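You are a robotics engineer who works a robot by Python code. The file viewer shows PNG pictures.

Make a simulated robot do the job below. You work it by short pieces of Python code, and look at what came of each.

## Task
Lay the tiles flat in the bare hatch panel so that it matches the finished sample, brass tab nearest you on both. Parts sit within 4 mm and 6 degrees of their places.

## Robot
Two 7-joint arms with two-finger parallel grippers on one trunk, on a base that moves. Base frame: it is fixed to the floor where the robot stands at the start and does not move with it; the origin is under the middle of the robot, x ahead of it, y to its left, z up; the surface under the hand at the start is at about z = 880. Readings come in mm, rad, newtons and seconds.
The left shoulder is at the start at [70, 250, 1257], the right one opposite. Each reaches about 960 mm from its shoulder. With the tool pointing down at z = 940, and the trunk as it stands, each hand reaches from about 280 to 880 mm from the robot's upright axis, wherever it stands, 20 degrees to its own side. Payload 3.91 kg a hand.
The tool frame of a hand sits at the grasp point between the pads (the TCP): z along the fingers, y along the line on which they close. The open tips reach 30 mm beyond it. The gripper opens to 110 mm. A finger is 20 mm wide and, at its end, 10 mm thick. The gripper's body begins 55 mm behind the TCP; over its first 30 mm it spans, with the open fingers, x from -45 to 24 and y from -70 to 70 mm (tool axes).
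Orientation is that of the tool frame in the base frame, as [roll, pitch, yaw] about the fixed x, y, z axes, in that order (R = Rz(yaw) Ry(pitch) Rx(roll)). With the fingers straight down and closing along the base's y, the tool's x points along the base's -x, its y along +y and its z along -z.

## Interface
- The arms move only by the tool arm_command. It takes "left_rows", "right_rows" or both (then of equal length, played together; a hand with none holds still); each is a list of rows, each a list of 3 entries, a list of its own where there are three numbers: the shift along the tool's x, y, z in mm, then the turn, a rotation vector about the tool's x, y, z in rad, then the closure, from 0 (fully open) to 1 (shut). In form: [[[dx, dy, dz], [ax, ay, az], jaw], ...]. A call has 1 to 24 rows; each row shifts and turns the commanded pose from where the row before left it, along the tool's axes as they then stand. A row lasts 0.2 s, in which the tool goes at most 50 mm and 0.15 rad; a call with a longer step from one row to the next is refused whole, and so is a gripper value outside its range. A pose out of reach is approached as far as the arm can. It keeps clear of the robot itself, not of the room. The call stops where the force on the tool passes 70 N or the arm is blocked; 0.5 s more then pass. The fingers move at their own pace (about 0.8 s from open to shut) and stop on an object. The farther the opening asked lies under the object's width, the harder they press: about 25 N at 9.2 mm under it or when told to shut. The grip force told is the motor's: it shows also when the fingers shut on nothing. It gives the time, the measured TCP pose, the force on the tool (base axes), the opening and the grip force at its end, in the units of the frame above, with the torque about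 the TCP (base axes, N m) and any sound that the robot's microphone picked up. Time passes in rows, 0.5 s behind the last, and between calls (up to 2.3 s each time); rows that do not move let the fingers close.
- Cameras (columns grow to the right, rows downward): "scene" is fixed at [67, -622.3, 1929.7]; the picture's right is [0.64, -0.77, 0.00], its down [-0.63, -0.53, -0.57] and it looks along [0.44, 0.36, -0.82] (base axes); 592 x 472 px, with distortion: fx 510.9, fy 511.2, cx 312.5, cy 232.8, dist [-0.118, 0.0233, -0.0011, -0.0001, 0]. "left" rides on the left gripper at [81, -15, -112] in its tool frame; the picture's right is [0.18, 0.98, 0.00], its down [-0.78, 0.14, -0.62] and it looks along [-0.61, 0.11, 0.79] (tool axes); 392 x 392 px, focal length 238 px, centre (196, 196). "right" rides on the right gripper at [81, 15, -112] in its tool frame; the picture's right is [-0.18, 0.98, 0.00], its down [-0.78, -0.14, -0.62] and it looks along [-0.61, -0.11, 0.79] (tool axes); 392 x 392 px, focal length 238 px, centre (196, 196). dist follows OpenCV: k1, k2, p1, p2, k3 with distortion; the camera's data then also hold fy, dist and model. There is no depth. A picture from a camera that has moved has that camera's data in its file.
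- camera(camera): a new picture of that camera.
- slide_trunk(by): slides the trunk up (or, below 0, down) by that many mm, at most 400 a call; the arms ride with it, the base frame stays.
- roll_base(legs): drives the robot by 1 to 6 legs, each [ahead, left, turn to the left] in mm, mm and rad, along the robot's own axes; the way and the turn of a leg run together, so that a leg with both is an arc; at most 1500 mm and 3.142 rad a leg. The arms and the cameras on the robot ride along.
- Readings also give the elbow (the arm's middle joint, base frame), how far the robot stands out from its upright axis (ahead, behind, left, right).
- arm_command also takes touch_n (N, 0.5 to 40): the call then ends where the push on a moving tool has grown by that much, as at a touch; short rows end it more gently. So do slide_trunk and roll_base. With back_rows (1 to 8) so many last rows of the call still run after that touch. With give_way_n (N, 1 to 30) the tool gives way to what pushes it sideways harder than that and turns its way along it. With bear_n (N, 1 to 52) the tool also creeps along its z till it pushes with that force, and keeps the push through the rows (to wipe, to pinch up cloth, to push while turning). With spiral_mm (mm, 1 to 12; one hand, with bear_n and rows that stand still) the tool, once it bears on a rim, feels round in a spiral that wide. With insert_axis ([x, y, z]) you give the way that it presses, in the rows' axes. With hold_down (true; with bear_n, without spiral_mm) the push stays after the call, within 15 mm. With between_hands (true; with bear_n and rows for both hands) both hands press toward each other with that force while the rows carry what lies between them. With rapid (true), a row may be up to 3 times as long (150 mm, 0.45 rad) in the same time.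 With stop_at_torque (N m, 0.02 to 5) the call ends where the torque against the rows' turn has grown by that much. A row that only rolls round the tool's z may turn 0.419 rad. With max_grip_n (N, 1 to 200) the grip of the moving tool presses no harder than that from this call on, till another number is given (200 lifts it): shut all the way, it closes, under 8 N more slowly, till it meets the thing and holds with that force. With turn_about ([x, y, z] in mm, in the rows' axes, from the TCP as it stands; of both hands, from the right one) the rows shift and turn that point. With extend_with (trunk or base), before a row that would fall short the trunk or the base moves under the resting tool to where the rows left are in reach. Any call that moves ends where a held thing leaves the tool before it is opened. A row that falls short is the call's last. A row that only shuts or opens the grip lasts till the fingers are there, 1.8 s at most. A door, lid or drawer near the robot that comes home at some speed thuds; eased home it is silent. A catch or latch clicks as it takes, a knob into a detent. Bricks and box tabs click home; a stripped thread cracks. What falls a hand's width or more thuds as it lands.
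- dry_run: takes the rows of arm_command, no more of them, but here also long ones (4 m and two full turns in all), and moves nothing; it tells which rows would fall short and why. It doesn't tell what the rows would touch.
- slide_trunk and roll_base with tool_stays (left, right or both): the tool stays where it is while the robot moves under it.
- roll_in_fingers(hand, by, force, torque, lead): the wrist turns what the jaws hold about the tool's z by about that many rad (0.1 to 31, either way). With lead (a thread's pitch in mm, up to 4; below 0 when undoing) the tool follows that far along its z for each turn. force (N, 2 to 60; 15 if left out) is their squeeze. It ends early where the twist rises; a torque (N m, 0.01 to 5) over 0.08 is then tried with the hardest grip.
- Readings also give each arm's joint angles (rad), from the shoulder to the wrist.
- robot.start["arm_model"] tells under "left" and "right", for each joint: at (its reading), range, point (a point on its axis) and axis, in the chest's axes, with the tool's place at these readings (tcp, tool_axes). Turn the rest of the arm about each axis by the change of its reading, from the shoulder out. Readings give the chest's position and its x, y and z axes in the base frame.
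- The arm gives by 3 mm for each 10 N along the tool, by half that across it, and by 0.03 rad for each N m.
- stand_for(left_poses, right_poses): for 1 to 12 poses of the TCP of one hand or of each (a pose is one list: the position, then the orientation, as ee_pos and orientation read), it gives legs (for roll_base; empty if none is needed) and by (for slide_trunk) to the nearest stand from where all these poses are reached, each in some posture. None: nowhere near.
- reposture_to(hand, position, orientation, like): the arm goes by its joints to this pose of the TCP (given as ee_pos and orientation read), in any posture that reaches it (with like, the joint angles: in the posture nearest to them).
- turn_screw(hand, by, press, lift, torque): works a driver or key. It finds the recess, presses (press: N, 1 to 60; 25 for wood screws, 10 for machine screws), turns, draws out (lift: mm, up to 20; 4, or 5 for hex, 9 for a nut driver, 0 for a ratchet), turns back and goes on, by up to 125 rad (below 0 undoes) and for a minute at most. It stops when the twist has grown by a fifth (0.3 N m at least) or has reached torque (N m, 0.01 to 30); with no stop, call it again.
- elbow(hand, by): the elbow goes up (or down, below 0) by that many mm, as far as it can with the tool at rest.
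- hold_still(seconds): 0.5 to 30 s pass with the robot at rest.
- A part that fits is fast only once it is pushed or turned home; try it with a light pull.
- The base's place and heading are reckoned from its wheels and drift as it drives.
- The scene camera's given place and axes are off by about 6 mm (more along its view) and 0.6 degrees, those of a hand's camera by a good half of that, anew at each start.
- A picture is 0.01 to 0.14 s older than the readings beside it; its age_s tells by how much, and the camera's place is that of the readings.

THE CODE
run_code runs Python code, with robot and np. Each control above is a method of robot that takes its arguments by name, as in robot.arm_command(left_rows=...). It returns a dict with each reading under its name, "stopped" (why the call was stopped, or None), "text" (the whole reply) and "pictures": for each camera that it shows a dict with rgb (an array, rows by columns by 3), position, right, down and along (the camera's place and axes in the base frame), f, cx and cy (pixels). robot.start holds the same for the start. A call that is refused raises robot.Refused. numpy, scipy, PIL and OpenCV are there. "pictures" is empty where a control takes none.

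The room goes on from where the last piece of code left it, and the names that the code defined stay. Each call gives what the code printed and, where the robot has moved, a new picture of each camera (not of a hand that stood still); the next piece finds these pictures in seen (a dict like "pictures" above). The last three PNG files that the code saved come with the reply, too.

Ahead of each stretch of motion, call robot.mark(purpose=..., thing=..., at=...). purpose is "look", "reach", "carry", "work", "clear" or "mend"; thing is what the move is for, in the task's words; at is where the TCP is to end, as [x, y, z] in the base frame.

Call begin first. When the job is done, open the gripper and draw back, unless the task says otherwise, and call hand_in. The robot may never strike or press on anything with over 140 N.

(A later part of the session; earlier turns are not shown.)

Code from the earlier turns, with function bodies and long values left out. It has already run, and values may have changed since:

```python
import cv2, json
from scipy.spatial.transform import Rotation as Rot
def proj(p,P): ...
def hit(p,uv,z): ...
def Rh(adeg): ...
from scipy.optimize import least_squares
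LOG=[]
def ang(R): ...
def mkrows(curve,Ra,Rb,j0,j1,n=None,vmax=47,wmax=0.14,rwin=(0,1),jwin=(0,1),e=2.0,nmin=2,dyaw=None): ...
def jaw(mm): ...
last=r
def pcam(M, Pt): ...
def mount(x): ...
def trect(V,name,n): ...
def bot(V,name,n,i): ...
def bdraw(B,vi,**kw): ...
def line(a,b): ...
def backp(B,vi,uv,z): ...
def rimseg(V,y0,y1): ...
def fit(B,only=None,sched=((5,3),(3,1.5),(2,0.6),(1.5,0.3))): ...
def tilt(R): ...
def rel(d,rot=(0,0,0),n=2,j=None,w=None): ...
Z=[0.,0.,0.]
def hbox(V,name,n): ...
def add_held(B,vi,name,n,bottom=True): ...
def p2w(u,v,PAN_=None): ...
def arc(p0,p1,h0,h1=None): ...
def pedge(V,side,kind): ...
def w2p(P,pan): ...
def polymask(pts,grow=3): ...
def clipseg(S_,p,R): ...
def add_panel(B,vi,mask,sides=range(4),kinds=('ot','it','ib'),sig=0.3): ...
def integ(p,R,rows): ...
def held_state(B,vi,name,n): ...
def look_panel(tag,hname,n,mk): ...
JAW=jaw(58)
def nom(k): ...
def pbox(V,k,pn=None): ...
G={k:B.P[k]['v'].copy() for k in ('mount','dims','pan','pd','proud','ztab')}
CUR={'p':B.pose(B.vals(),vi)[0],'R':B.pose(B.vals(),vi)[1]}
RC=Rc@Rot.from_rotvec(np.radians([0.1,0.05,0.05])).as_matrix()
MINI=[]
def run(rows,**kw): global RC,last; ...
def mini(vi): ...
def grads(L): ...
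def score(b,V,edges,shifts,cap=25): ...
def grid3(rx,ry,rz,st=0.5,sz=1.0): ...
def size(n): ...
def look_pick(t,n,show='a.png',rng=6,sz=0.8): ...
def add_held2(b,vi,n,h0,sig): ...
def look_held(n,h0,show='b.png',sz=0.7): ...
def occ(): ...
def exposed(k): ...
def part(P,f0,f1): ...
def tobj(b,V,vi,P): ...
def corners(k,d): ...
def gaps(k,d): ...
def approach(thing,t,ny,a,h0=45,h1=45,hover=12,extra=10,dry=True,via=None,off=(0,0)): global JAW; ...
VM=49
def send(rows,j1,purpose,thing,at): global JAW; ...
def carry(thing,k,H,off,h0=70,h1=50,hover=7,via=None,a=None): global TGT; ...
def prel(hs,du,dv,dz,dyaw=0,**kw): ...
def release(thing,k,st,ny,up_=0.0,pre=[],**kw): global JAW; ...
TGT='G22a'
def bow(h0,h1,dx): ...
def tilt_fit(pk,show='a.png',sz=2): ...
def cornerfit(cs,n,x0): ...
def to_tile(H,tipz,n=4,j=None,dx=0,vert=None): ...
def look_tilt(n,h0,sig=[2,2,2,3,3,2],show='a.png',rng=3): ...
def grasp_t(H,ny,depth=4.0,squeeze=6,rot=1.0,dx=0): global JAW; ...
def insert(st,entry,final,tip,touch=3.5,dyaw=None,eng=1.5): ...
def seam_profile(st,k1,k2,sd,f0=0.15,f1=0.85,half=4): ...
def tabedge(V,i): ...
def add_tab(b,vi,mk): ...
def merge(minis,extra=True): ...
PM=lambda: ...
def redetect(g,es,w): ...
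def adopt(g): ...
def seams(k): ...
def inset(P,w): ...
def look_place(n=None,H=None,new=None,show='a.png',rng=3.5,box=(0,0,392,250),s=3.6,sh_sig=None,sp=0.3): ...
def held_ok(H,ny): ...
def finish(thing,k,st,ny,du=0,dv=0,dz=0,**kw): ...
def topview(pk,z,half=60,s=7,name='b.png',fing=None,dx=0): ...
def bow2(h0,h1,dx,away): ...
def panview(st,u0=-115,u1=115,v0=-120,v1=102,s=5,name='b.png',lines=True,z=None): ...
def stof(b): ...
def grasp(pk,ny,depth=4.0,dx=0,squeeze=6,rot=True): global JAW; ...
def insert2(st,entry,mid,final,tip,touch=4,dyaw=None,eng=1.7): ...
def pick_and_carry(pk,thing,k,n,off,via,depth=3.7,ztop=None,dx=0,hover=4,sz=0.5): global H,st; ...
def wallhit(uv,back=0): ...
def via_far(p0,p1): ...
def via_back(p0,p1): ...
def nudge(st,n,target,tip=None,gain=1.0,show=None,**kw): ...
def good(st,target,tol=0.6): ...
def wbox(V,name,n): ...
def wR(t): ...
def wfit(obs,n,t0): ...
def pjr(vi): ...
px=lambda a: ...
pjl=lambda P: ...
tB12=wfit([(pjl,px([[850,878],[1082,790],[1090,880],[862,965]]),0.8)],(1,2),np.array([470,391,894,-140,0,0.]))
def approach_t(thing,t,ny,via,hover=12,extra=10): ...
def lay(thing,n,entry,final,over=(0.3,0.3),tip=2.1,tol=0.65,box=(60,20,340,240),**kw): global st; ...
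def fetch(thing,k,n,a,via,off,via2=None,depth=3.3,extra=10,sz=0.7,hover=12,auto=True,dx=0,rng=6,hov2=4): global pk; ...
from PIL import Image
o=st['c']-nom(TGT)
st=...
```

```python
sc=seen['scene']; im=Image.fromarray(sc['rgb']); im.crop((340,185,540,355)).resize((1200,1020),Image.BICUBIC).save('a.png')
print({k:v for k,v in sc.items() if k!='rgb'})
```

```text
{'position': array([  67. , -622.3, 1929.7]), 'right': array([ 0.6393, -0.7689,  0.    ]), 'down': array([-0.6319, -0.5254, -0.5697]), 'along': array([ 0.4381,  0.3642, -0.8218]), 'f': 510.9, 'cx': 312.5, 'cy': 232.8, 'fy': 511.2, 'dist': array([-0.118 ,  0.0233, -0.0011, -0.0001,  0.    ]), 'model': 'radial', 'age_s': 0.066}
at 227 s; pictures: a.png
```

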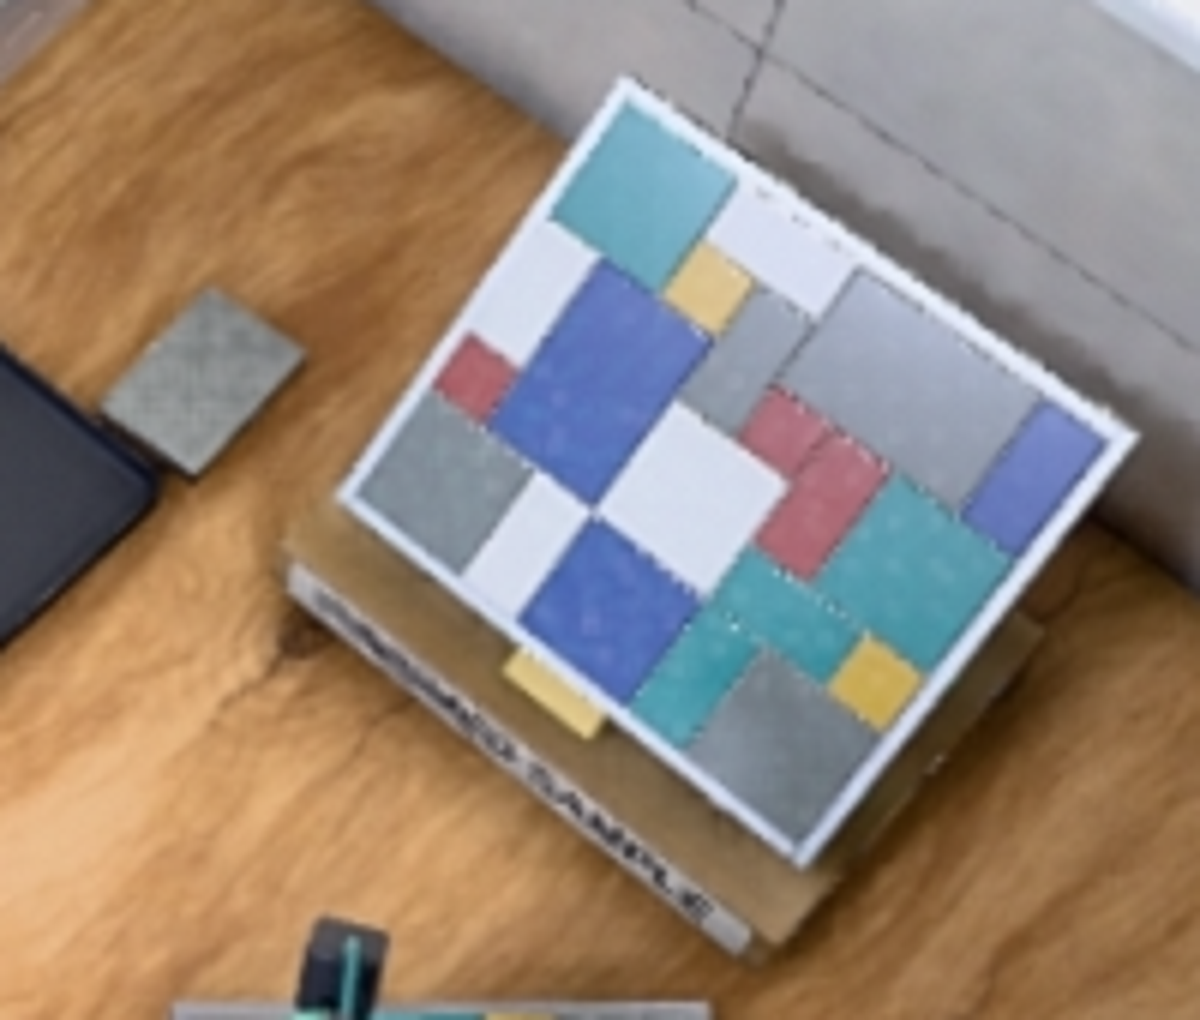

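```python
uv=np.array([(338,497),(803,868),(1137,435),(624,77)])/6+[340,185]
Wd,Hd=220,193.5
def f(x):
    R=Rot.from_rotvec(x[3:]).as_matrix(); P=np.array([[-Wd/2,-Hd/2,0],[Wd/2,-Hd/2,0],[Wd/2,Hd/2,0],[-Wd/2,Hd/2,0]])@R.T+x[:3]
    f.P=P; return (proj(sc,P)-uv).ravel()
x0=np.r_[700,-490,970,(Rot.from_euler('z',-90,degrees=True)*Rot.from_euler('x',30,degrees=True)).as_rotvec()]
s=least_squares(f,x0); f(s.x); print(f.P.round(0),s.fun.round(1))
g=np.array([(102,410),(193,472),(304,353),(212,288)])/6+[340,185]
Q=hit(sc,g,888.4); print(Q.round(1),Q.mean(0))
print(hit(sc,np.array([(283,545),(770,950)])/6+[340,185],905))
c=bow(50,50,-120)(CUR['p'],np.array([671,-302,930.]))
print(np.array(c)[::max(1,len(c)//12)].round(0))
```

```text
[[ 652. -386.  922.]
 [ 630. -605.  923.]
 [ 766. -618. 1060.]
 [ 788. -399. 1059.]] [-0.1  0.   0.1  0.  -0.2  0.   0.1 -0.1]
[[ 644.4 -282.   888.4]
 [ 644.2 -327.5  888.4]
 [ 719.2 -329.1  888.4]
 [ 721.4 -281.2  888.4]] [ 682.31869859 -304.97434345  888.4       ]
[[ 630.55633952 -378.44156223  905.        ]
 [ 605.05517427 -611.57900183  905.        ]]
[[ 353. -556.  935.]
 [ 354. -555.  947.]
 [ 358. -547.  958.]
 [ 370. -530.  966.]
 [ 393. -504.  972.]
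 [ 427. -470.  976.]
 [ 472. -431.  976.]
 [ 524. -392.  974.]
 [ 575. -357.  970.]
 [ 620. -330.  963.]
 [ 652. -312.  954.]
 [ 668. -304.  943.]
 [ 671. -302.  931.]]
at 227 s; pictures: none, as the robot has not moved
```

```python
t=(673,-301,888.4,0)
approach('large grey tile',t,2,-180,via=bow(50,50,-120),extra=10,hover=12)
pk=look_pick((t[0],t[1],t[2],-180),(3,2),sz=0.5,rng=9,show='c.png')
topview(pk,890.7,half=65,s=7,fing=last['right_opening'])
```

```text
12 rows
t 230.0 p [ 672.9 -301.6  931.7] a 179.94 tilt [ 0.26 -0.  ] open 61.7 grip 0.1 F [0.7, 0.2, -0.1] res [0.26 0.   0.06]
pick: tile [ 672.88 -300.95  888.21 -180.39] in tool [ 0.01 -2.06 44.16] dyaw -0.28 rms (56, 0.342) dv [ 0.  -0.   0.5]
at 230 s; pictures: scene, right, c.png, b.png
```

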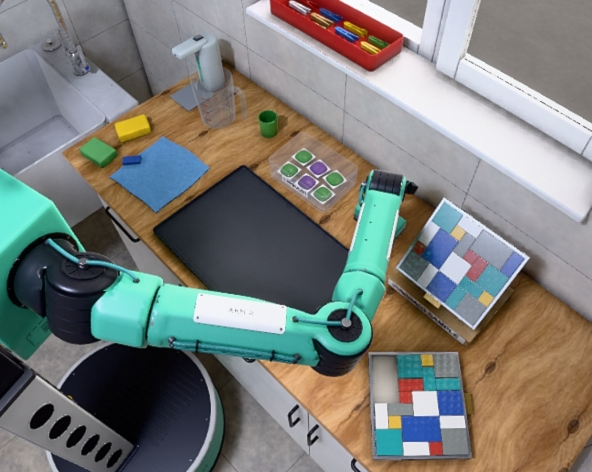

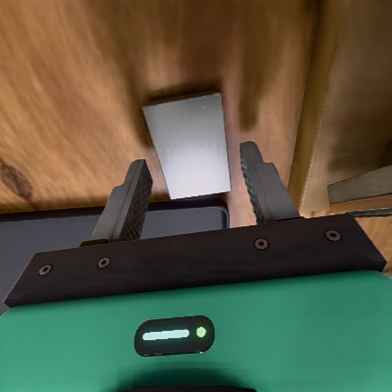

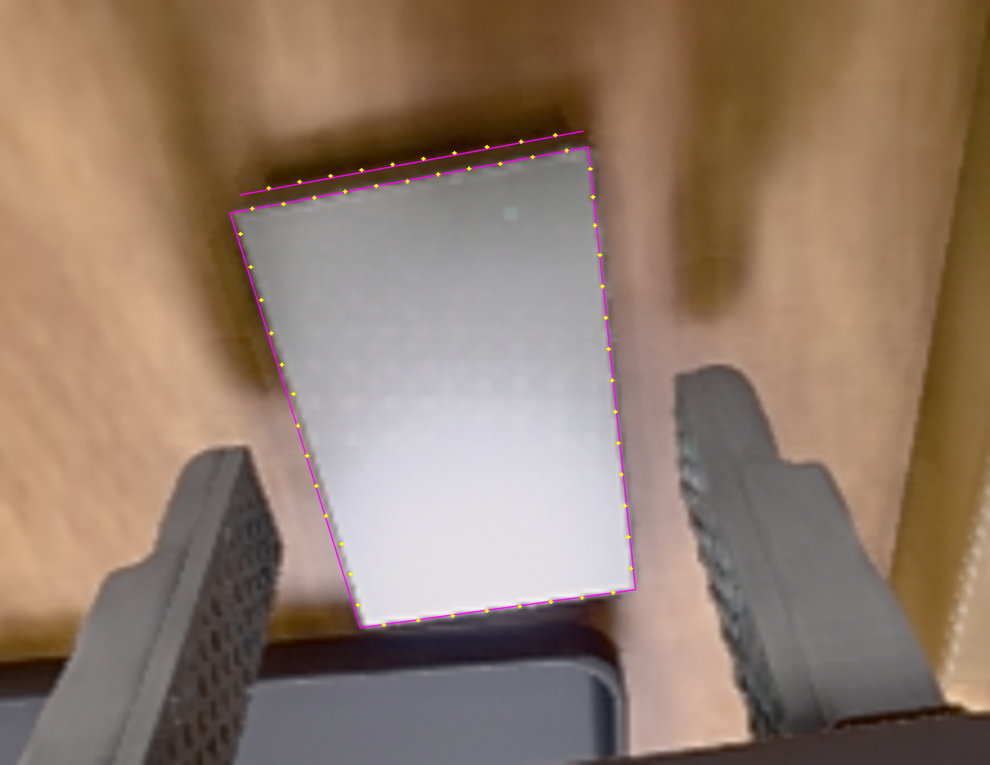

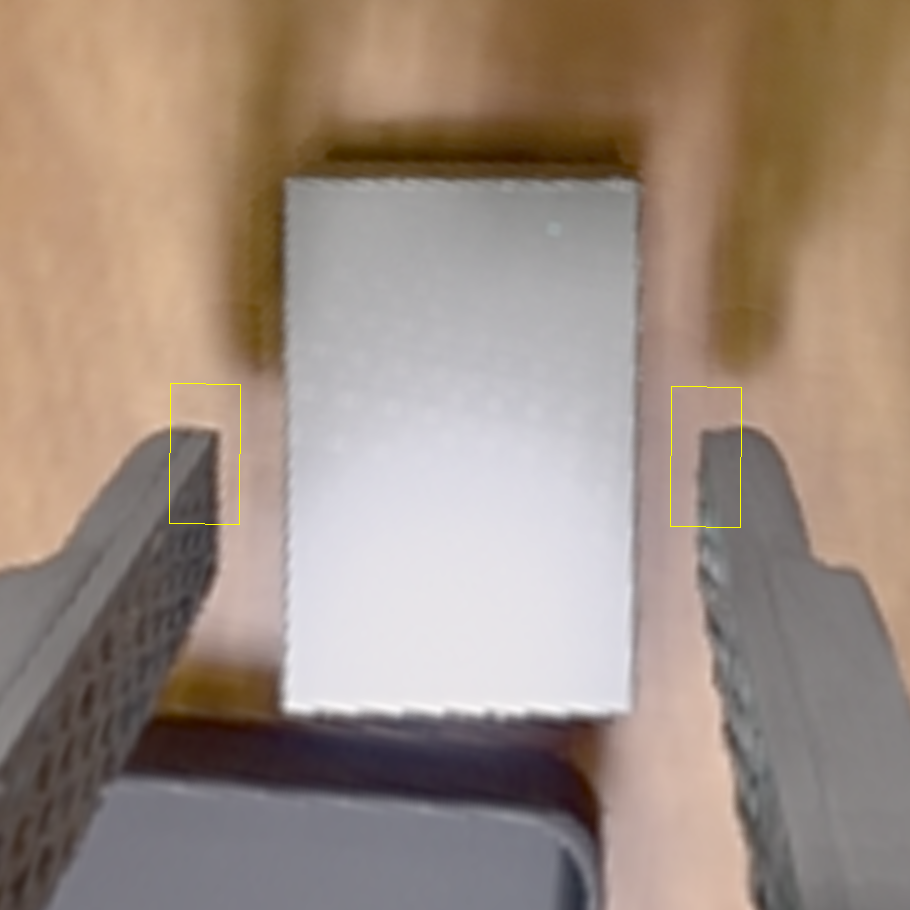

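```python
grasp(pk,2,depth=3.5,squeeze=7.5)
z0=0.6*(30-3.5-0.4)+0.4*(last['right_ee_pos'][2]-888.3)
H=look_held((3,2),[0,0,z0,0,0,0],sz=0.5)
if held_ok(H,2):
    carry('large grey tile','G32',H,np.array([0.4,1.2]),via=bow2(55,45,-110,(2,2)),hover=4.5); st=look_place((3,2),H)
```

```text
t 231.3 p [ 672.8 -299.5  913.8] a 179.48 tilt [ 0.21 -0.11] open 50.8 grip 18.0 F [0.0, 0.2, -0.1] res [ 0.19 -0.11  0.23]
held [-0.88 -0.15 25.64 -0.14  0.01 -0.19] +- [0.16 0.31] (48, 0.232)
10 rows
t 234.0 p [ 411.8 -521.2  939.3] a -140.35 tilt [ 0.03 -0.06] open 50.9 grip 15.4 F [0.3, 0.0, -0.5] res [ 0.03 -0.06 -0.16]
place: rms (165, 0.23) dv [0.7 0.9 0.5] tip over tiles 7.60
  H [-0.7  -0.29 25.45 -0.06  0.12 -0.14] off [0.84 1.51] yaw 0.24 bottom over tiles [3.7 3.8 3.9 3.8] gaps(-v,+u,+v,-u) [ 3.33 26.43 -0.63  2.56] changes {}
at 234 s; pictures: scene, right, b.png, a.png
```

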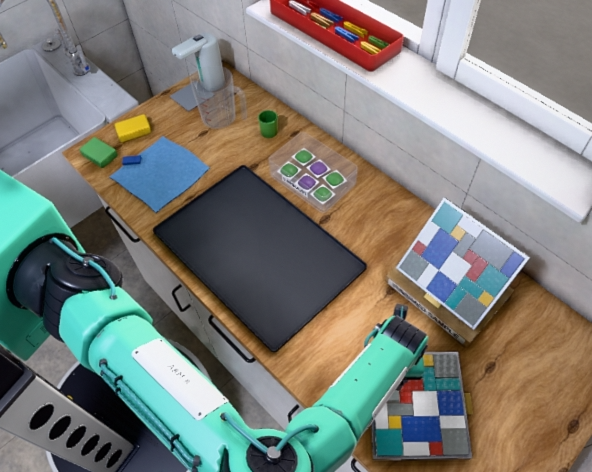

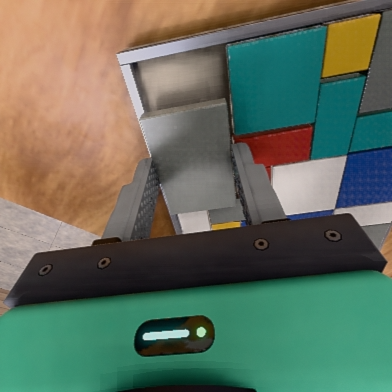

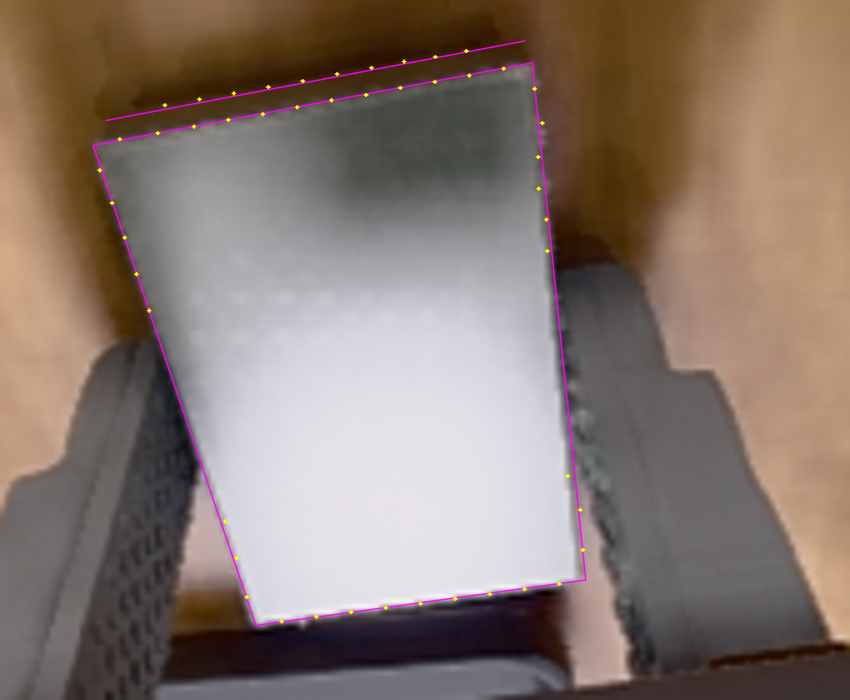

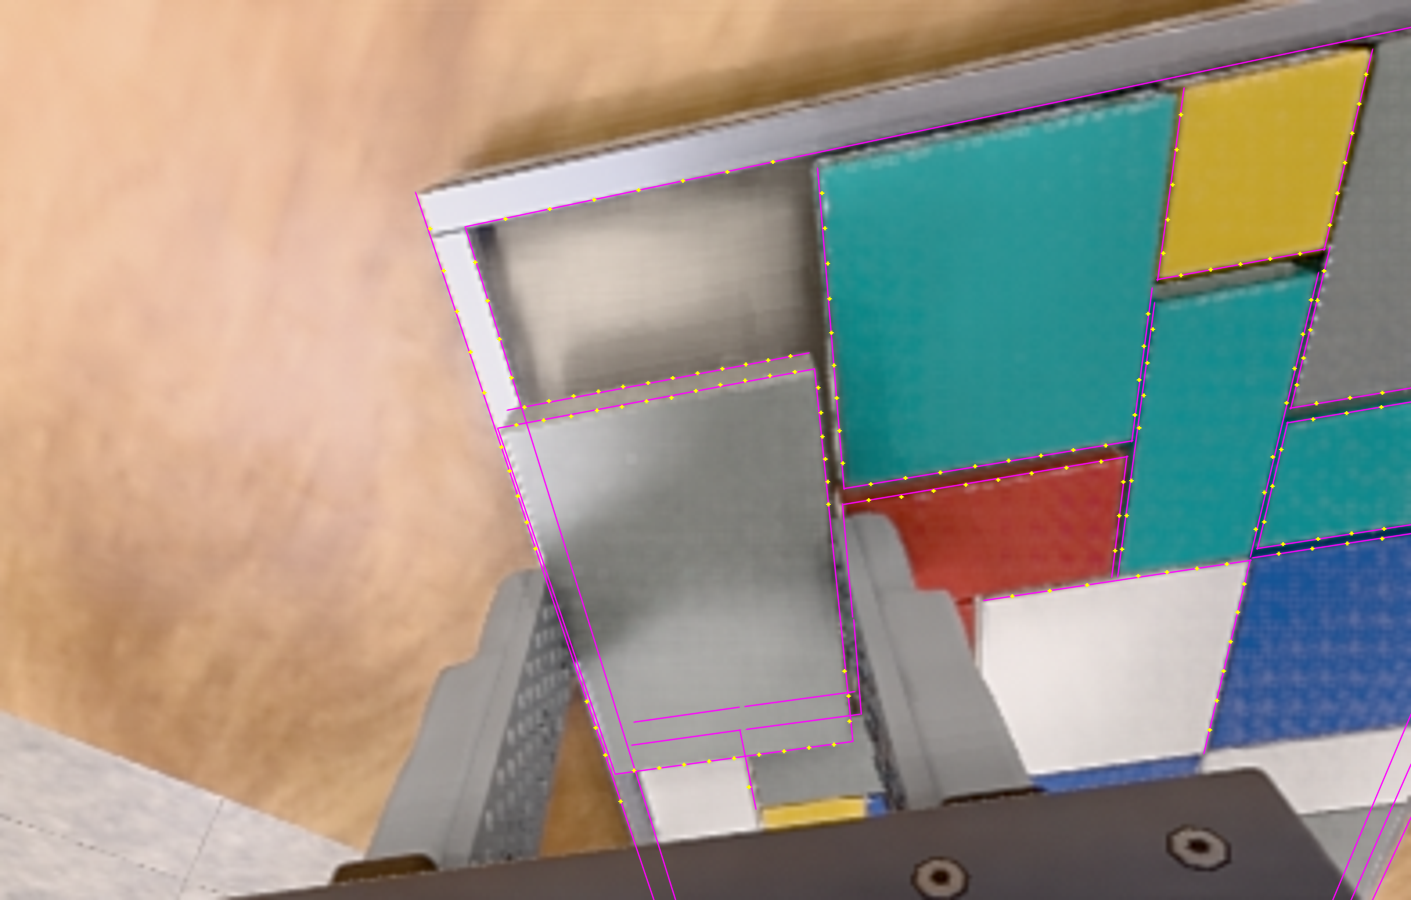

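```python
lay('large grey tile',(3,2),(0.3,0.4),(-1.4,-0.6),over=(0.5,0.3),tip=2.0,tol=0.6,box=(100,50,300,230))
```

```text
t 235.3 p [ 411.  -525.4  933.2] a -140.52 tilt [-0.15  0.  ] open 50.9 grip 14.9 F [-0.1, -0.4, -0.5] res [-0.15  0.    0.02]
place: rms (172, 0.218) dv [0.5 1.3 0.4] tip over tiles 1.71
  H [-0.65 -0.21 25.43 -0.09  0.11 -0.07] off [-1.17 -1.11] yaw 0.06 bottom over tiles [-2.3 -2.1 -1.9 -2. ] gaps(-v,+u,+v,-u) [ 0.82 28.52  2.11  0.62] changes {'R12': [-0.4, -0.1, -0.1]}
t 236.3 p [ 411.4 -525.6  933.4] a -140.52 tilt [-0.03 -0.06] open 57.5 grip 0.1 F [0.8, -0.3, 0.8] res [-0.02 -0.05  0.02]
place: rms (160, 0.161) dv [0.4 1.2 0.4] tip over tiles 1.91
  laid G32 [-0.92 -0.86  0.05] gaps [ 1.08 28.28  1.86  0.85] changes {'W21': [0.1, 0.3, 0.1]}
at 236 s; pictures: scene, right, a.png
```

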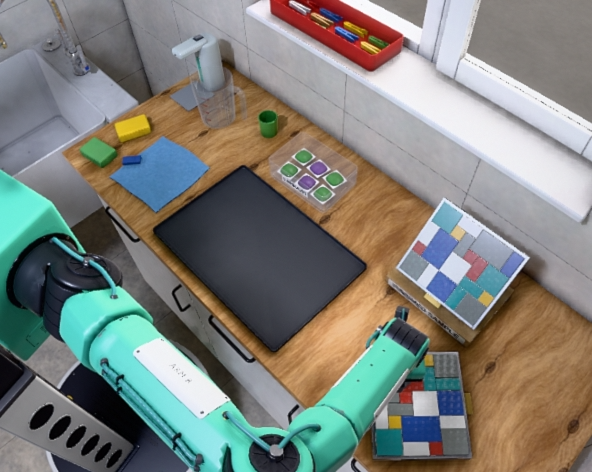

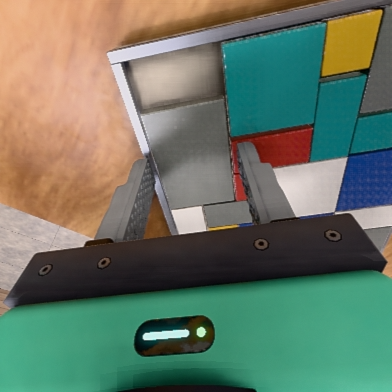

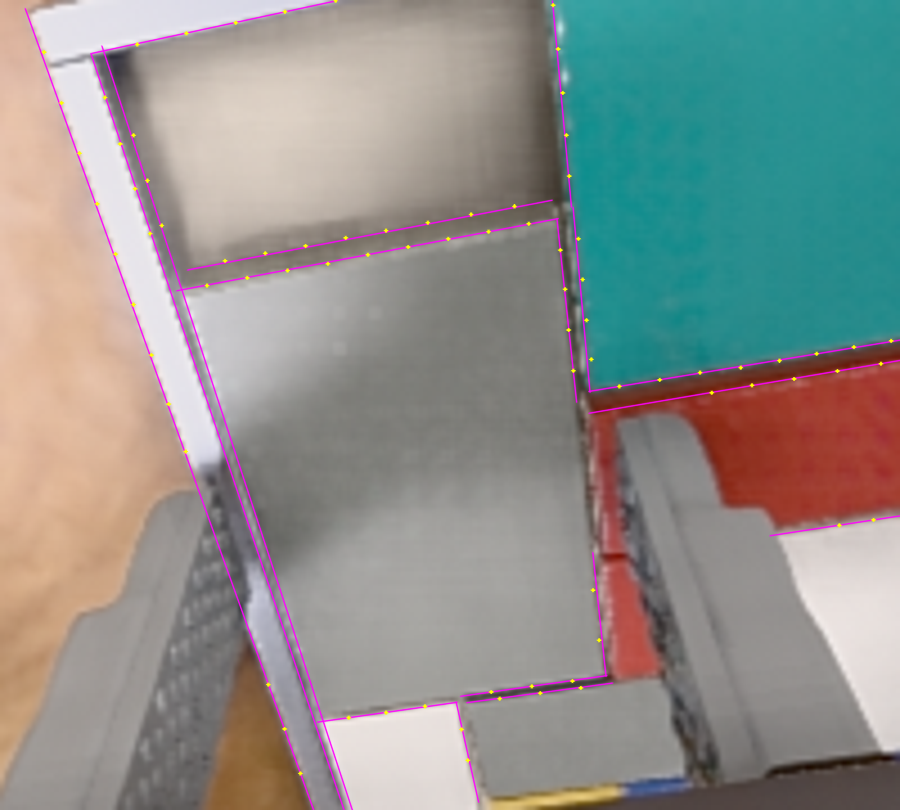

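```python
idx=[i for i,L in enumerate(LOG) if abs(L['p'][1]-239)<8 and abs(L['p'][0]-544)<8]
print(idx,[LOG[i]['p'] for i in idx],LOG[idx[0]].keys())
ims=[Image.fromarray((((LOG[i]['img']/255)**0.6)*255).astype(np.uint8)).crop((0,195,70,270)).resize((560,600),Image.BICUBIC) for i in idx[:2]]
o=Image.new('RGB',(1120,600)); [o.paste(m,(560*i,0)) for i,m in enumerate(ims)]; o.save('a.png')
Image.fromarray(seen['scene']['rgb']).crop((105,140,160,180)).resize((1100,800),Image.BICUBIC).save('b.png')
```

```text
[101, 102, 103] [array([545.90633322, 236.87729646, 933.71720073]), array([542.46277633, 239.23034719, 926.24780684]), array([542.80252513, 239.49050535, 917.74379448])] dict_keys(['tag', 'pic', 'img', 'r', 'sp', 'p', 'R', 'p1', 'p2', 'gx', 'gy'])
at 236 s; pictures: a.png, b.png
```

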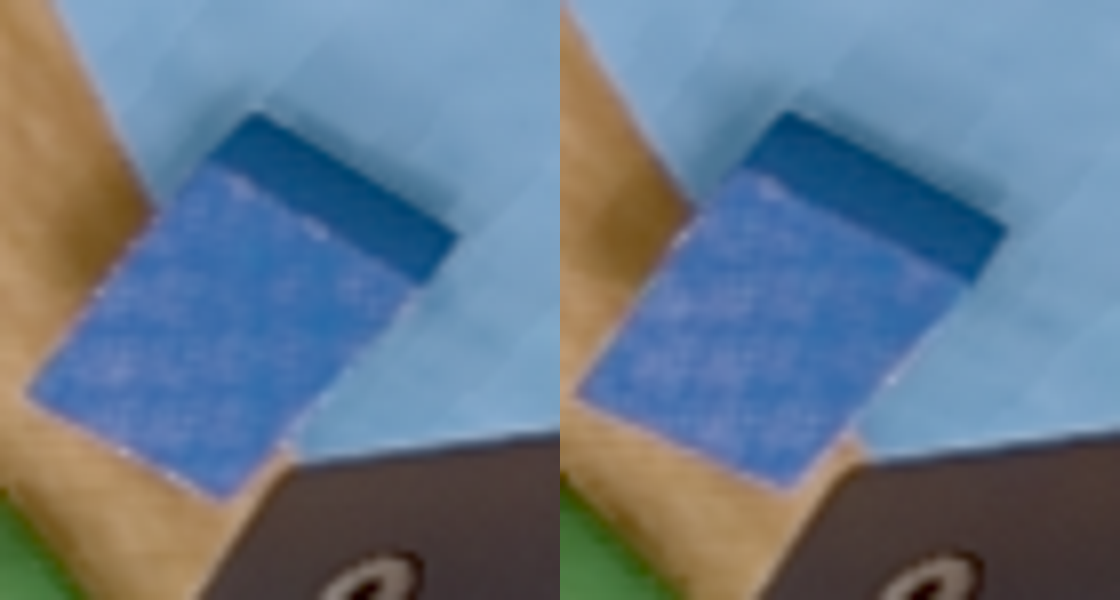

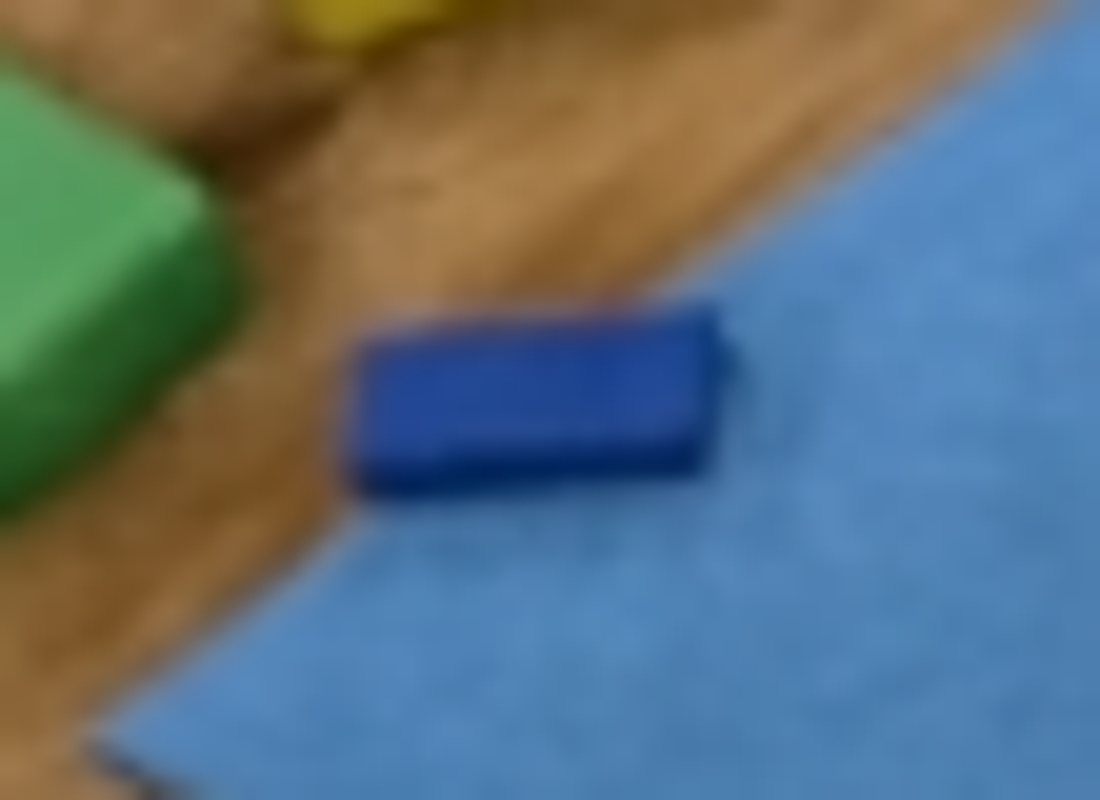

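```python
c1=np.array([(207,160),(420,288),(227,505),(24,397)])/8+[0,195]; b1=np.array([(256,109),(461,237)])/8+[0,195]
c2=(np.array([(740,165),(972,287),(790,494),(574,400)])-[560,0])/8+[0,195]; b2=(np.array([(785,109),(1009,230)])-[560,0])/8+[0,195]
t0=tB12.copy(); t0[2]=890; t0[4:]=0
def f(t):
    bx=wbox({'T':t},'T',(1,2)); b0=wbox({'T':t0},'T',(1,2)); r=[]
    for vi,c,bb in ((101,c1,b1),(102,c2,b2)):
        pj=pjr(vi); q=pj(bx); q0=pj(b0)
        for u in c: r+=list(q[:4][np.linalg.norm(q0[:4]-u,axis=1).argmin()]-u)
        for u in bb: r+=list(q[4:][np.linalg.norm(q0[4:]-u,axis=1).argmin()]-u)
    return np.r_[np.array(r)/0.4,(t-t0)/[10,10,1.5,10,8,8]]
print(pjr(101)(wbox({'T':t0},'T',(1,2))).round(1),c1)
s=least_squares(f,t0); print(s.x.round(2),s.fun.round(1)); print(wbox({'T':s.x},'T',(1,2)).round(1))
print(hit(seen['scene'],np.array([(116,151),(99,137),(80,148),(102,164)]),905).round(0),hit(seen['scene'],np.array([(115,122),(121,137),(150,127),(144,114)]),908).round(0))
```

```text
[[ 25.6 252.2]
 [ -1.1 238.3]
 [ 22.8 207.4]
 [ 50.9 224. ]
 [ 30.7 245.9]
 [  5.1 232.2]
 [ 28.7 201.7]
 [ 55.6 218.1]] [[ 25.875 215.   ]
 [ 52.5   231.   ]
 [ 28.375 258.125]
 [  3.    244.625]]
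[ 466.65  393.7   889.97 -135.67   -0.22   -1.66] [-0.3 -0.4  0.8  0.3  0.3  0.6 -0.2  0.  -0.7  1.4  0.1  1.4 -0.6 -1.1
  0.4 -1.1  0.6  0.4 -0.6 -1.4 -0.2  0.1  0.3  0.  -0.8  0.1 -0.   0.1
 -0.  -0.2]
[[439.6 403.2 890.2]
 [457.8 421.  889.5]
 [493.7 384.2 889.7]
 [475.5 366.4 890.4]
 [439.5 403.  881.8]
 [457.6 420.8 881.1]
 [493.5 384.  881.3]
 [475.4 366.3 882. ]]
[[475. 434. 905.]
 [478. 520. 905.]
 [416. 528. 905.]
 [419. 425. 905.]] [[545. 530. 908.]
 [517. 465. 908.]
 [597. 430. 908.]
 [621. 489. 908.]]
at 236 s; pictures: none, as the robot has not moved
```

```python
tB=s.x.copy(); tB[4:]*=0.5
sc=seen['scene']; cb=hit(sc,np.array([(355,345),(715,305),(700,430),(350,465)])/20+[105,140],890); bias=tB[:3]-cb.mean(0); print(cb.round(0),bias.round(1))
print('sponge bottom',(hit(sc,np.array([(193,465),(283,392)])/6+[70,90],880)+bias).round(0))
print('sponge top',(hit(sc,np.array([(148,283),(275,362),(186,428),(58,355)])/6+[70,90],906)+bias).round(0))
Rr=Rh(tB[3])
for sg in (-1,1): print((np.array([[x,sg*(29.7+t_),0] for x,t_ in ((-10,0),(10,0),(10,10),(-10,10))])@Rr.T+tB[:3]).round(0).tolist())
# top view from the hand picture
vi=102; half=90; sS=5; n=2*half*sS
Y,X=np.meshgrid(tB[1]+half-np.arange(n)/sS,tB[0]+half-np.arange(n)/sS)
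uvv=pjr(vi)(np.stack([X,Y,np.full_like(X,881.)],-1)).astype(np.float32)
imv=cv2.remap((((LOG[vi]['img']/255)**0.6)*255).astype(np.uint8),uvv[...,0]-0.5,uvv[...,1]-0.5,cv2.INTER_CUBIC)
uvs=proj(sc,np.stack([X,Y,np.full_like(X,881.)],-1)-bias).astype(np.float32)
ims=cv2.remap(sc['rgb'],uvs[...,0]-0.5,uvs[...,1]-0.5,cv2.INTER_CUBIC)
for im_ in (imv,ims):
  for sg in (-1,1):
    P=np.array([[x,sg*(29.7+t_),0] for x,t_ in ((-10,0),(10,0),(10,10),(-10,10))])@Rr.T
    cv2.polylines(im_,[np.c_[(half-P[:,1])*sS,(half-P[:,0])*sS].round().astype(np.int32)],True,(255,255,0),1)
Image.fromarray(np.hstack([imv,ims])).save('a.png')
for dx in (0,80,170):
    R1=wR(tB); tgt=tB[:3]-R1[:,2]*41; rows=mkrows(bow(55,75,dx)(CUR['p'],tgt),RC,R1,JAW,jaw(59.4),rwin=(0.1,0.9),jwin=(0.2,0.7),dyaw=tB[3]-ang(RC),vmax=VM)
    print(dx,len(rows),robot.dry_run(right_rows=rows)['text'][:400] if len(rows)<=24 else '')
```

```text
[[478. 415. 890.]
 [516. 380. 890.]
 [499. 363. 890.]
 [464. 397. 890.]] [-22.7   5.2  -0. ]
sponge bottom [[397. 445. 880.]
 [454. 449. 880.]]
sponge top [[446. 534. 906.]
 [453. 441. 906.]
 [400. 440. 906.]
 [389. 529. 906.]]
[[439.0, 408.0, 890.0], [453.0, 422.0, 890.0], [446.0, 429.0, 890.0], [432.0, 415.0, 890.0]]
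[[480.0, 365.0, 890.0], [495.0, 379.0, 890.0], [502.0, 372.0, 890.0], [487.0, 358.0, 890.0]]
0 22 every row is in reach
80 22 every row is in reach
170 22 every row is in reach
at 236 s; pictures: scene, a.png
```

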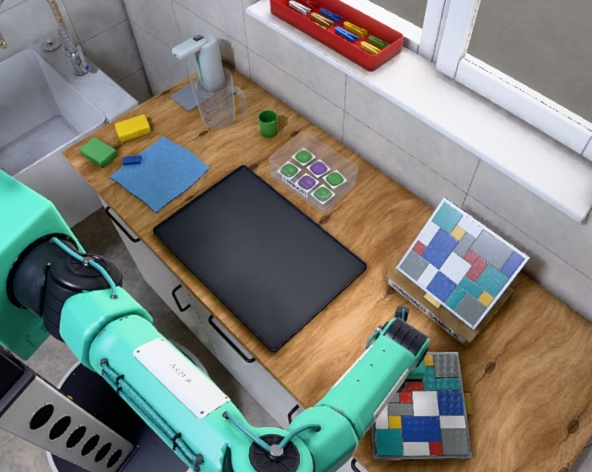

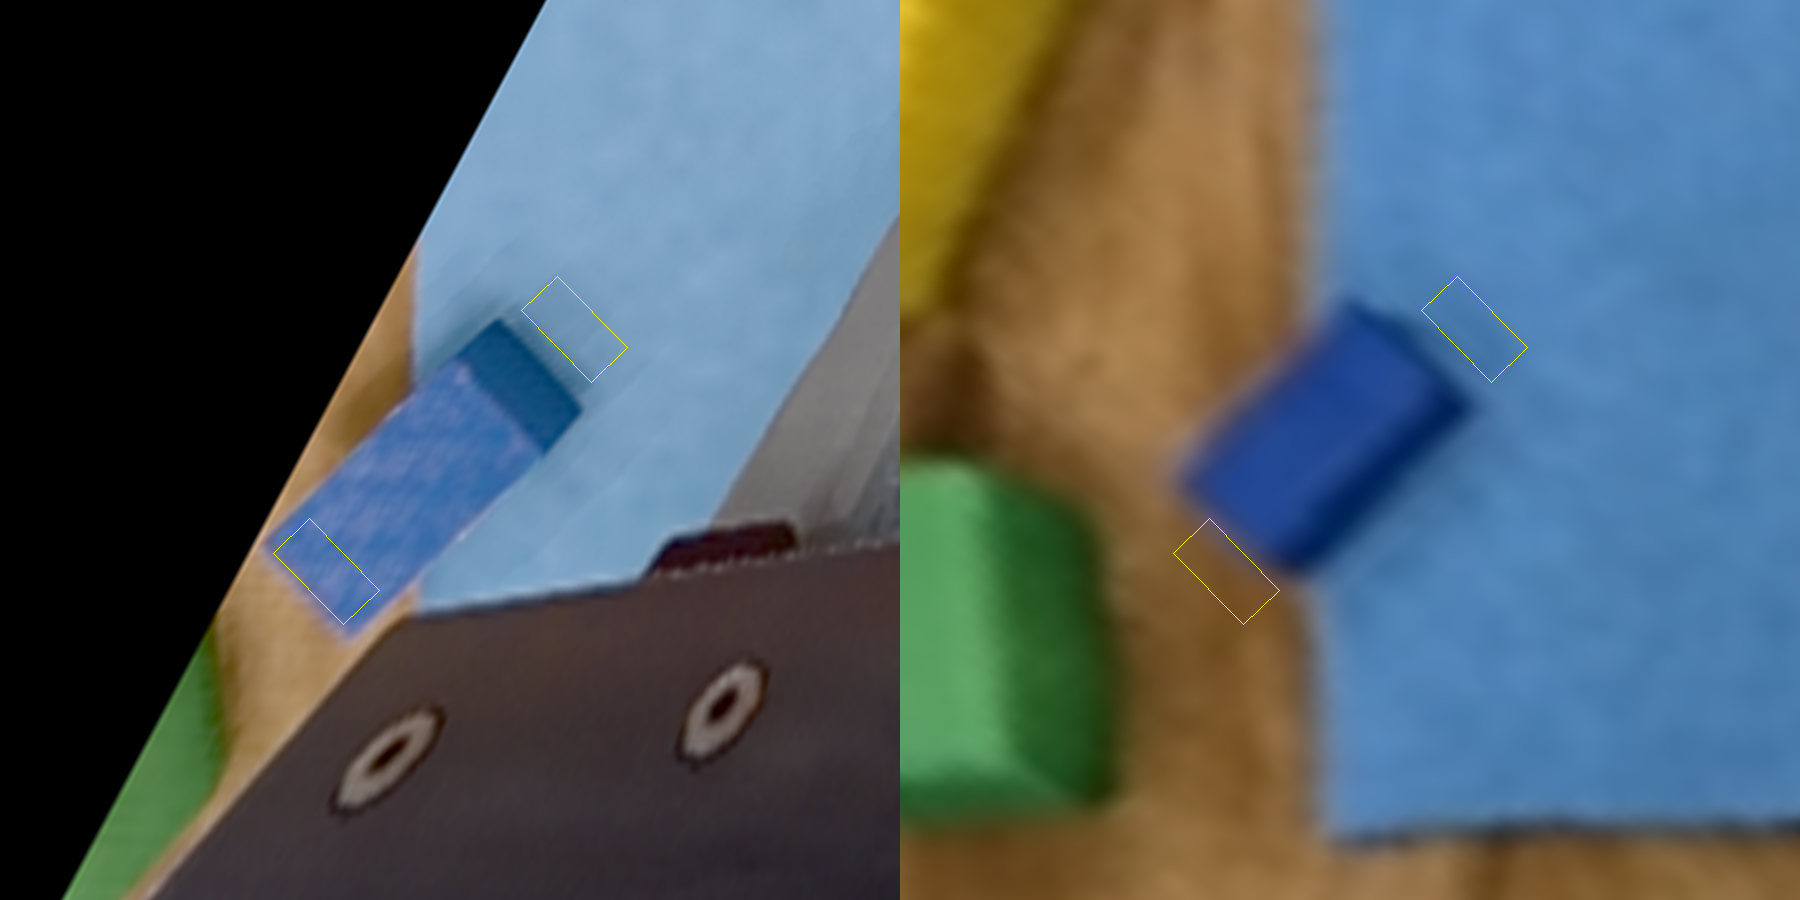

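```python
approach_t('blue oblong tile',tB,2,bow(55,75,100),hover=10,extra=9)
Hh=look_tilt((1,2),[0,0,40,0,0,0],sig=[3,3,1.2,1.5,2,2],rng=5)
```

```text
22 rows
t 241.8 p [467.6 393.9 930.6] a -135.77 tilt [-0.15 -0.92] open 60.1 grip 0.0 F [0.0, 0.5, 0.8] res [-0.03 -0.09  0.09]
tile [-2.28  3.61 41.93 -0.2   3.3   0.44] +- [0.3  0.11 0.54 1.06 0.73 0.6 ] (36, 0.238)
[[441.5, 398.0, 879.7], [459.9, 415.6, 880.7], [495.4, 378.4, 881.1], [477.1, 360.9, 880.0]]
at 242 s; pictures: scene, right, a.png
```

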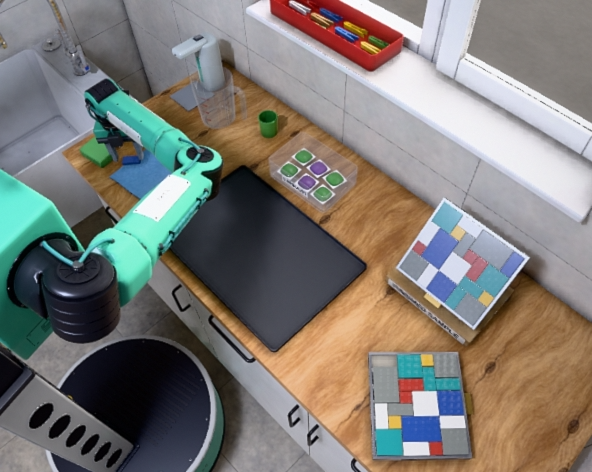

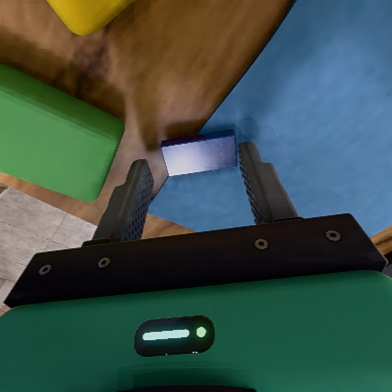

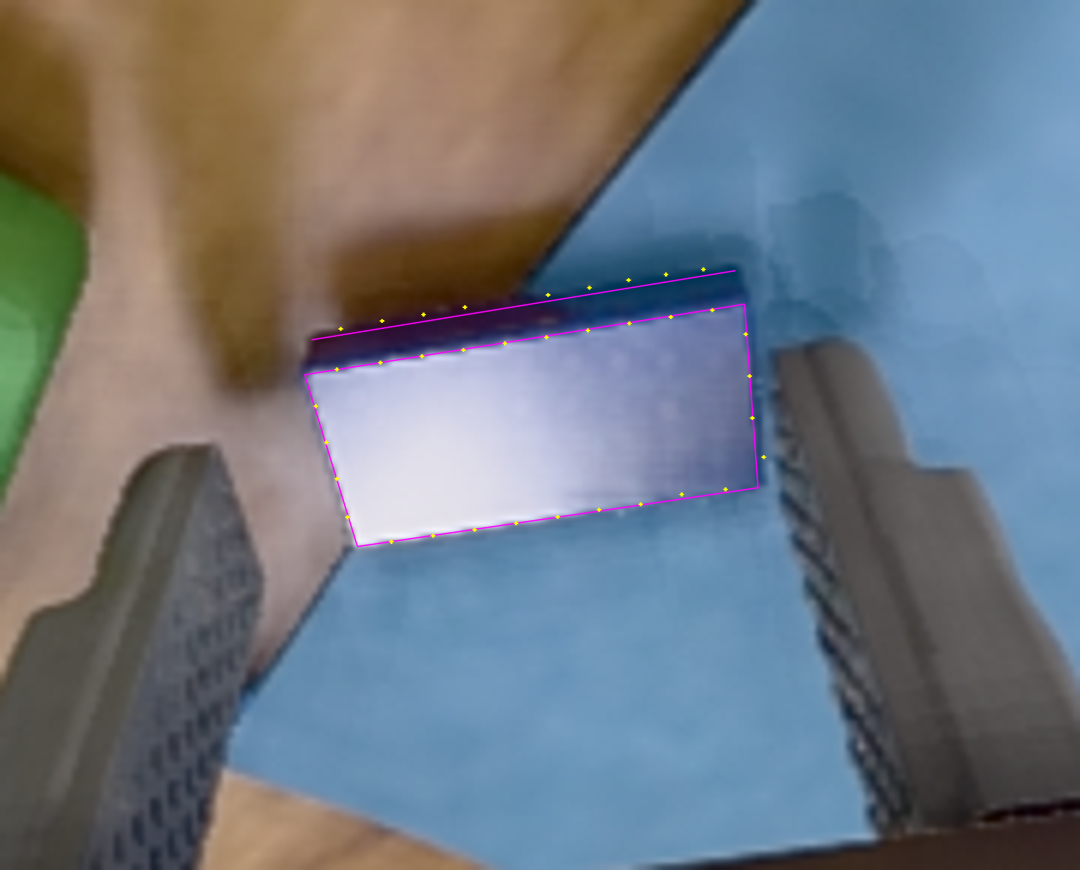

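```python
b=MINI[-1]; print([ (list(e.keys())) for e in b.E][:1])
for e in b.E: print({k:(np.round(v,1).tolist() if k in('pts','st') else None) for k,v in e.items() if k in('pts','st')})
vi=len(LOG)-1
Image.fromarray((((LOG[vi]['img']/255)**0.5)*255).astype(np.uint8)).crop((150,120,250,185)).resize((1400,910),Image.BICUBIC).save('a.png')
```

```text
[['vi', 'fn', 'deps', 'frame', 'sig', 'kw', 'pts', 'st']]
{'pts': [[167.9, 171.2], [166.2, 164.8], [164.4, 158.7], [162.6, 152.7]], 'st': [144.1, 123.7, 120.9, 105.2]}
{'pts': [[166.1, 146.6], [173.4, 145.4], [180.3, 144.4], [187.3, 143.3], [194.2, 142.2], [201.1, 141.2], [208.0, 140.1], [214.9, 138.9], [221.8, 137.8], [228.7, 136.7]], 'st': [149.9, 164.7, 170.7, 155.5, 136.5, 102.9, 87.6, 79.9, 61.7, 60.3]}
{'pts': [[234.3, 140.7], [234.9, 147.7], [235.4, 154.7], [237.3, 161.2]], 'st': [45.5, 52.3, 40.9, 53.4]}
{'pts': [[230.9, 166.6], [223.6, 167.4], [216.8, 169.0], [209.8, 170.0], [203.0, 171.2], [196.0, 172.2], [189.1, 173.3], [182.2, 174.3], [175.3, 175.3]], 'st': [11.8, 22.8, 49.5, 83.5, 137.8, 160.7, 167.6, 171.5, 169.0]}
{'pts': [[166.8, 139.8], [173.7, 138.5], [180.6, 137.4], [187.5, 136.2], [201.3, 134.2], [208.2, 132.9], [214.8, 131.7], [221.0, 130.7], [227.2, 129.9]], 'st': [48.9, 13.3, 12.1, 10.8, 23.8, 19.7, 19.6, 19.1, 29.3]}
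at 242 s; pictures: a.png
```

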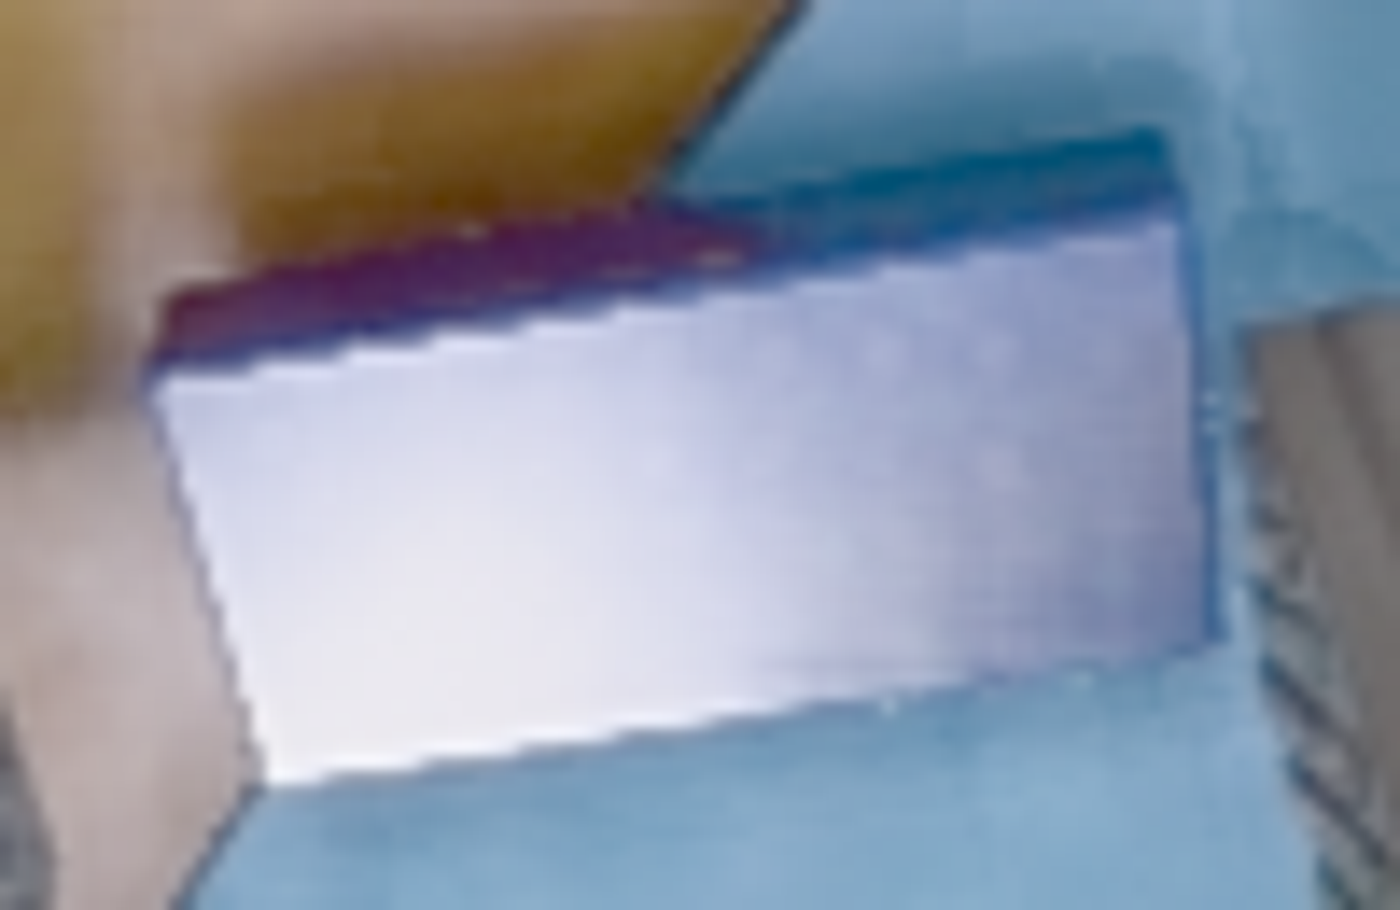

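```python
M=mount(G['mount']); E=MINI[-1].E
pts=[np.array(e['pts']) for e in E]; pts[2]=pts[2][:3]
def box2(h,bev):
    R=cv2.Rodrigues(np.radians(h[3:6]))[0]; lx,ly=25.4,51.4
    sg=np.array(((-1,-1),(1,-1),(1,1),(-1,1)))
    return np.vstack([np.c_[sg*[lx/2-bev,ly/2-bev],np.zeros(4)],np.c_[sg*[lx/2,ly/2],np.full(4,G['dims'][2])]])@R.T+h[:3]
def ld(A,B,P):
    d=(B-A)/np.linalg.norm(B-A); return (P-A)@np.array([-d[1],d[0]])
for bev in (0,0.4,0.55,0.7,0.85):
    def f(h):
        q=pcam(M,box2(h,bev)); r=[ld(q[i],q[(i+1)%4],pts[i])/0.3 for i in range(4)]+[ld(q[5],q[6],pts[4])/0.45]
        return np.r_[np.concatenate(r),(h[3:]-[0,0.8,0])/[1.5,2,2]]
    s=least_squares(f,Hh); print(bev,s.x.round(2),(s.fun**2).sum().round(1),'top z',(LOG[-1]['p']+LOG[-1]['R']@s.x[:3]).round(1))
    if bev==0.55: Hb=s.x.copy()
print(G['dims'])
```

```text
0 [-1.76  3.68 41.27 -0.01  4.67  0.4 ] 53.0 top z [468.6 388.3 889.4]
0.4 [-0.61  3.86 39.14  0.15  3.09  0.48] 30.0 top z [469.6 389.  891.5]
0.55 [-0.18  3.93 38.34  0.21  2.46  0.5 ] 23.6 top z [469.9 389.3 892.3]
0.7 [ 0.26  4.   37.53  0.27  1.8   0.53] 18.4 top z [470.3 389.6 893.1]
0.85 [ 0.7   4.06 36.72  0.32  1.1   0.55] 14.4 top z [470.7 389.8 893.9]
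[26.01576695  0.62015249  8.35335585]
at 242 s; pictures: none, as the robot has not moved
```

```python
Hb=np.array([0.1,4.0,37.8,0.2,1.3,0.5])
rows=to_tile(Hb,26.5,n=4,vert=8); print(np.array([r[0] for r in rows]).round(1))
JAW=jaw(size(2)-6); run(rows+[[Z,Z,JAW]])
H=look_held((1,2),[0,0,26.3,0,0,0],sz=0.8); print(held_ok(H,2))
```

```text
[[-0.2  1.1  1.1]
 [-0.3  2.2  4.1]
 [-0.1  0.8  4.6]
 [-0.   0.   1.6]]
t 243.5 p [468.8 390.7 917.1] a -136.05 tilt [-0.15  0.17] open 50.2 grip 13.8 F [0.2, -0.5, 0.6] res [-0.23 -0.29 -0.13]
held [-0.32  0.   26.56 -0.03  0.72  0.03] +- [0.38 0.66] (30, 0.27)
True
at 244 s; pictures: scene, right, b.png
```

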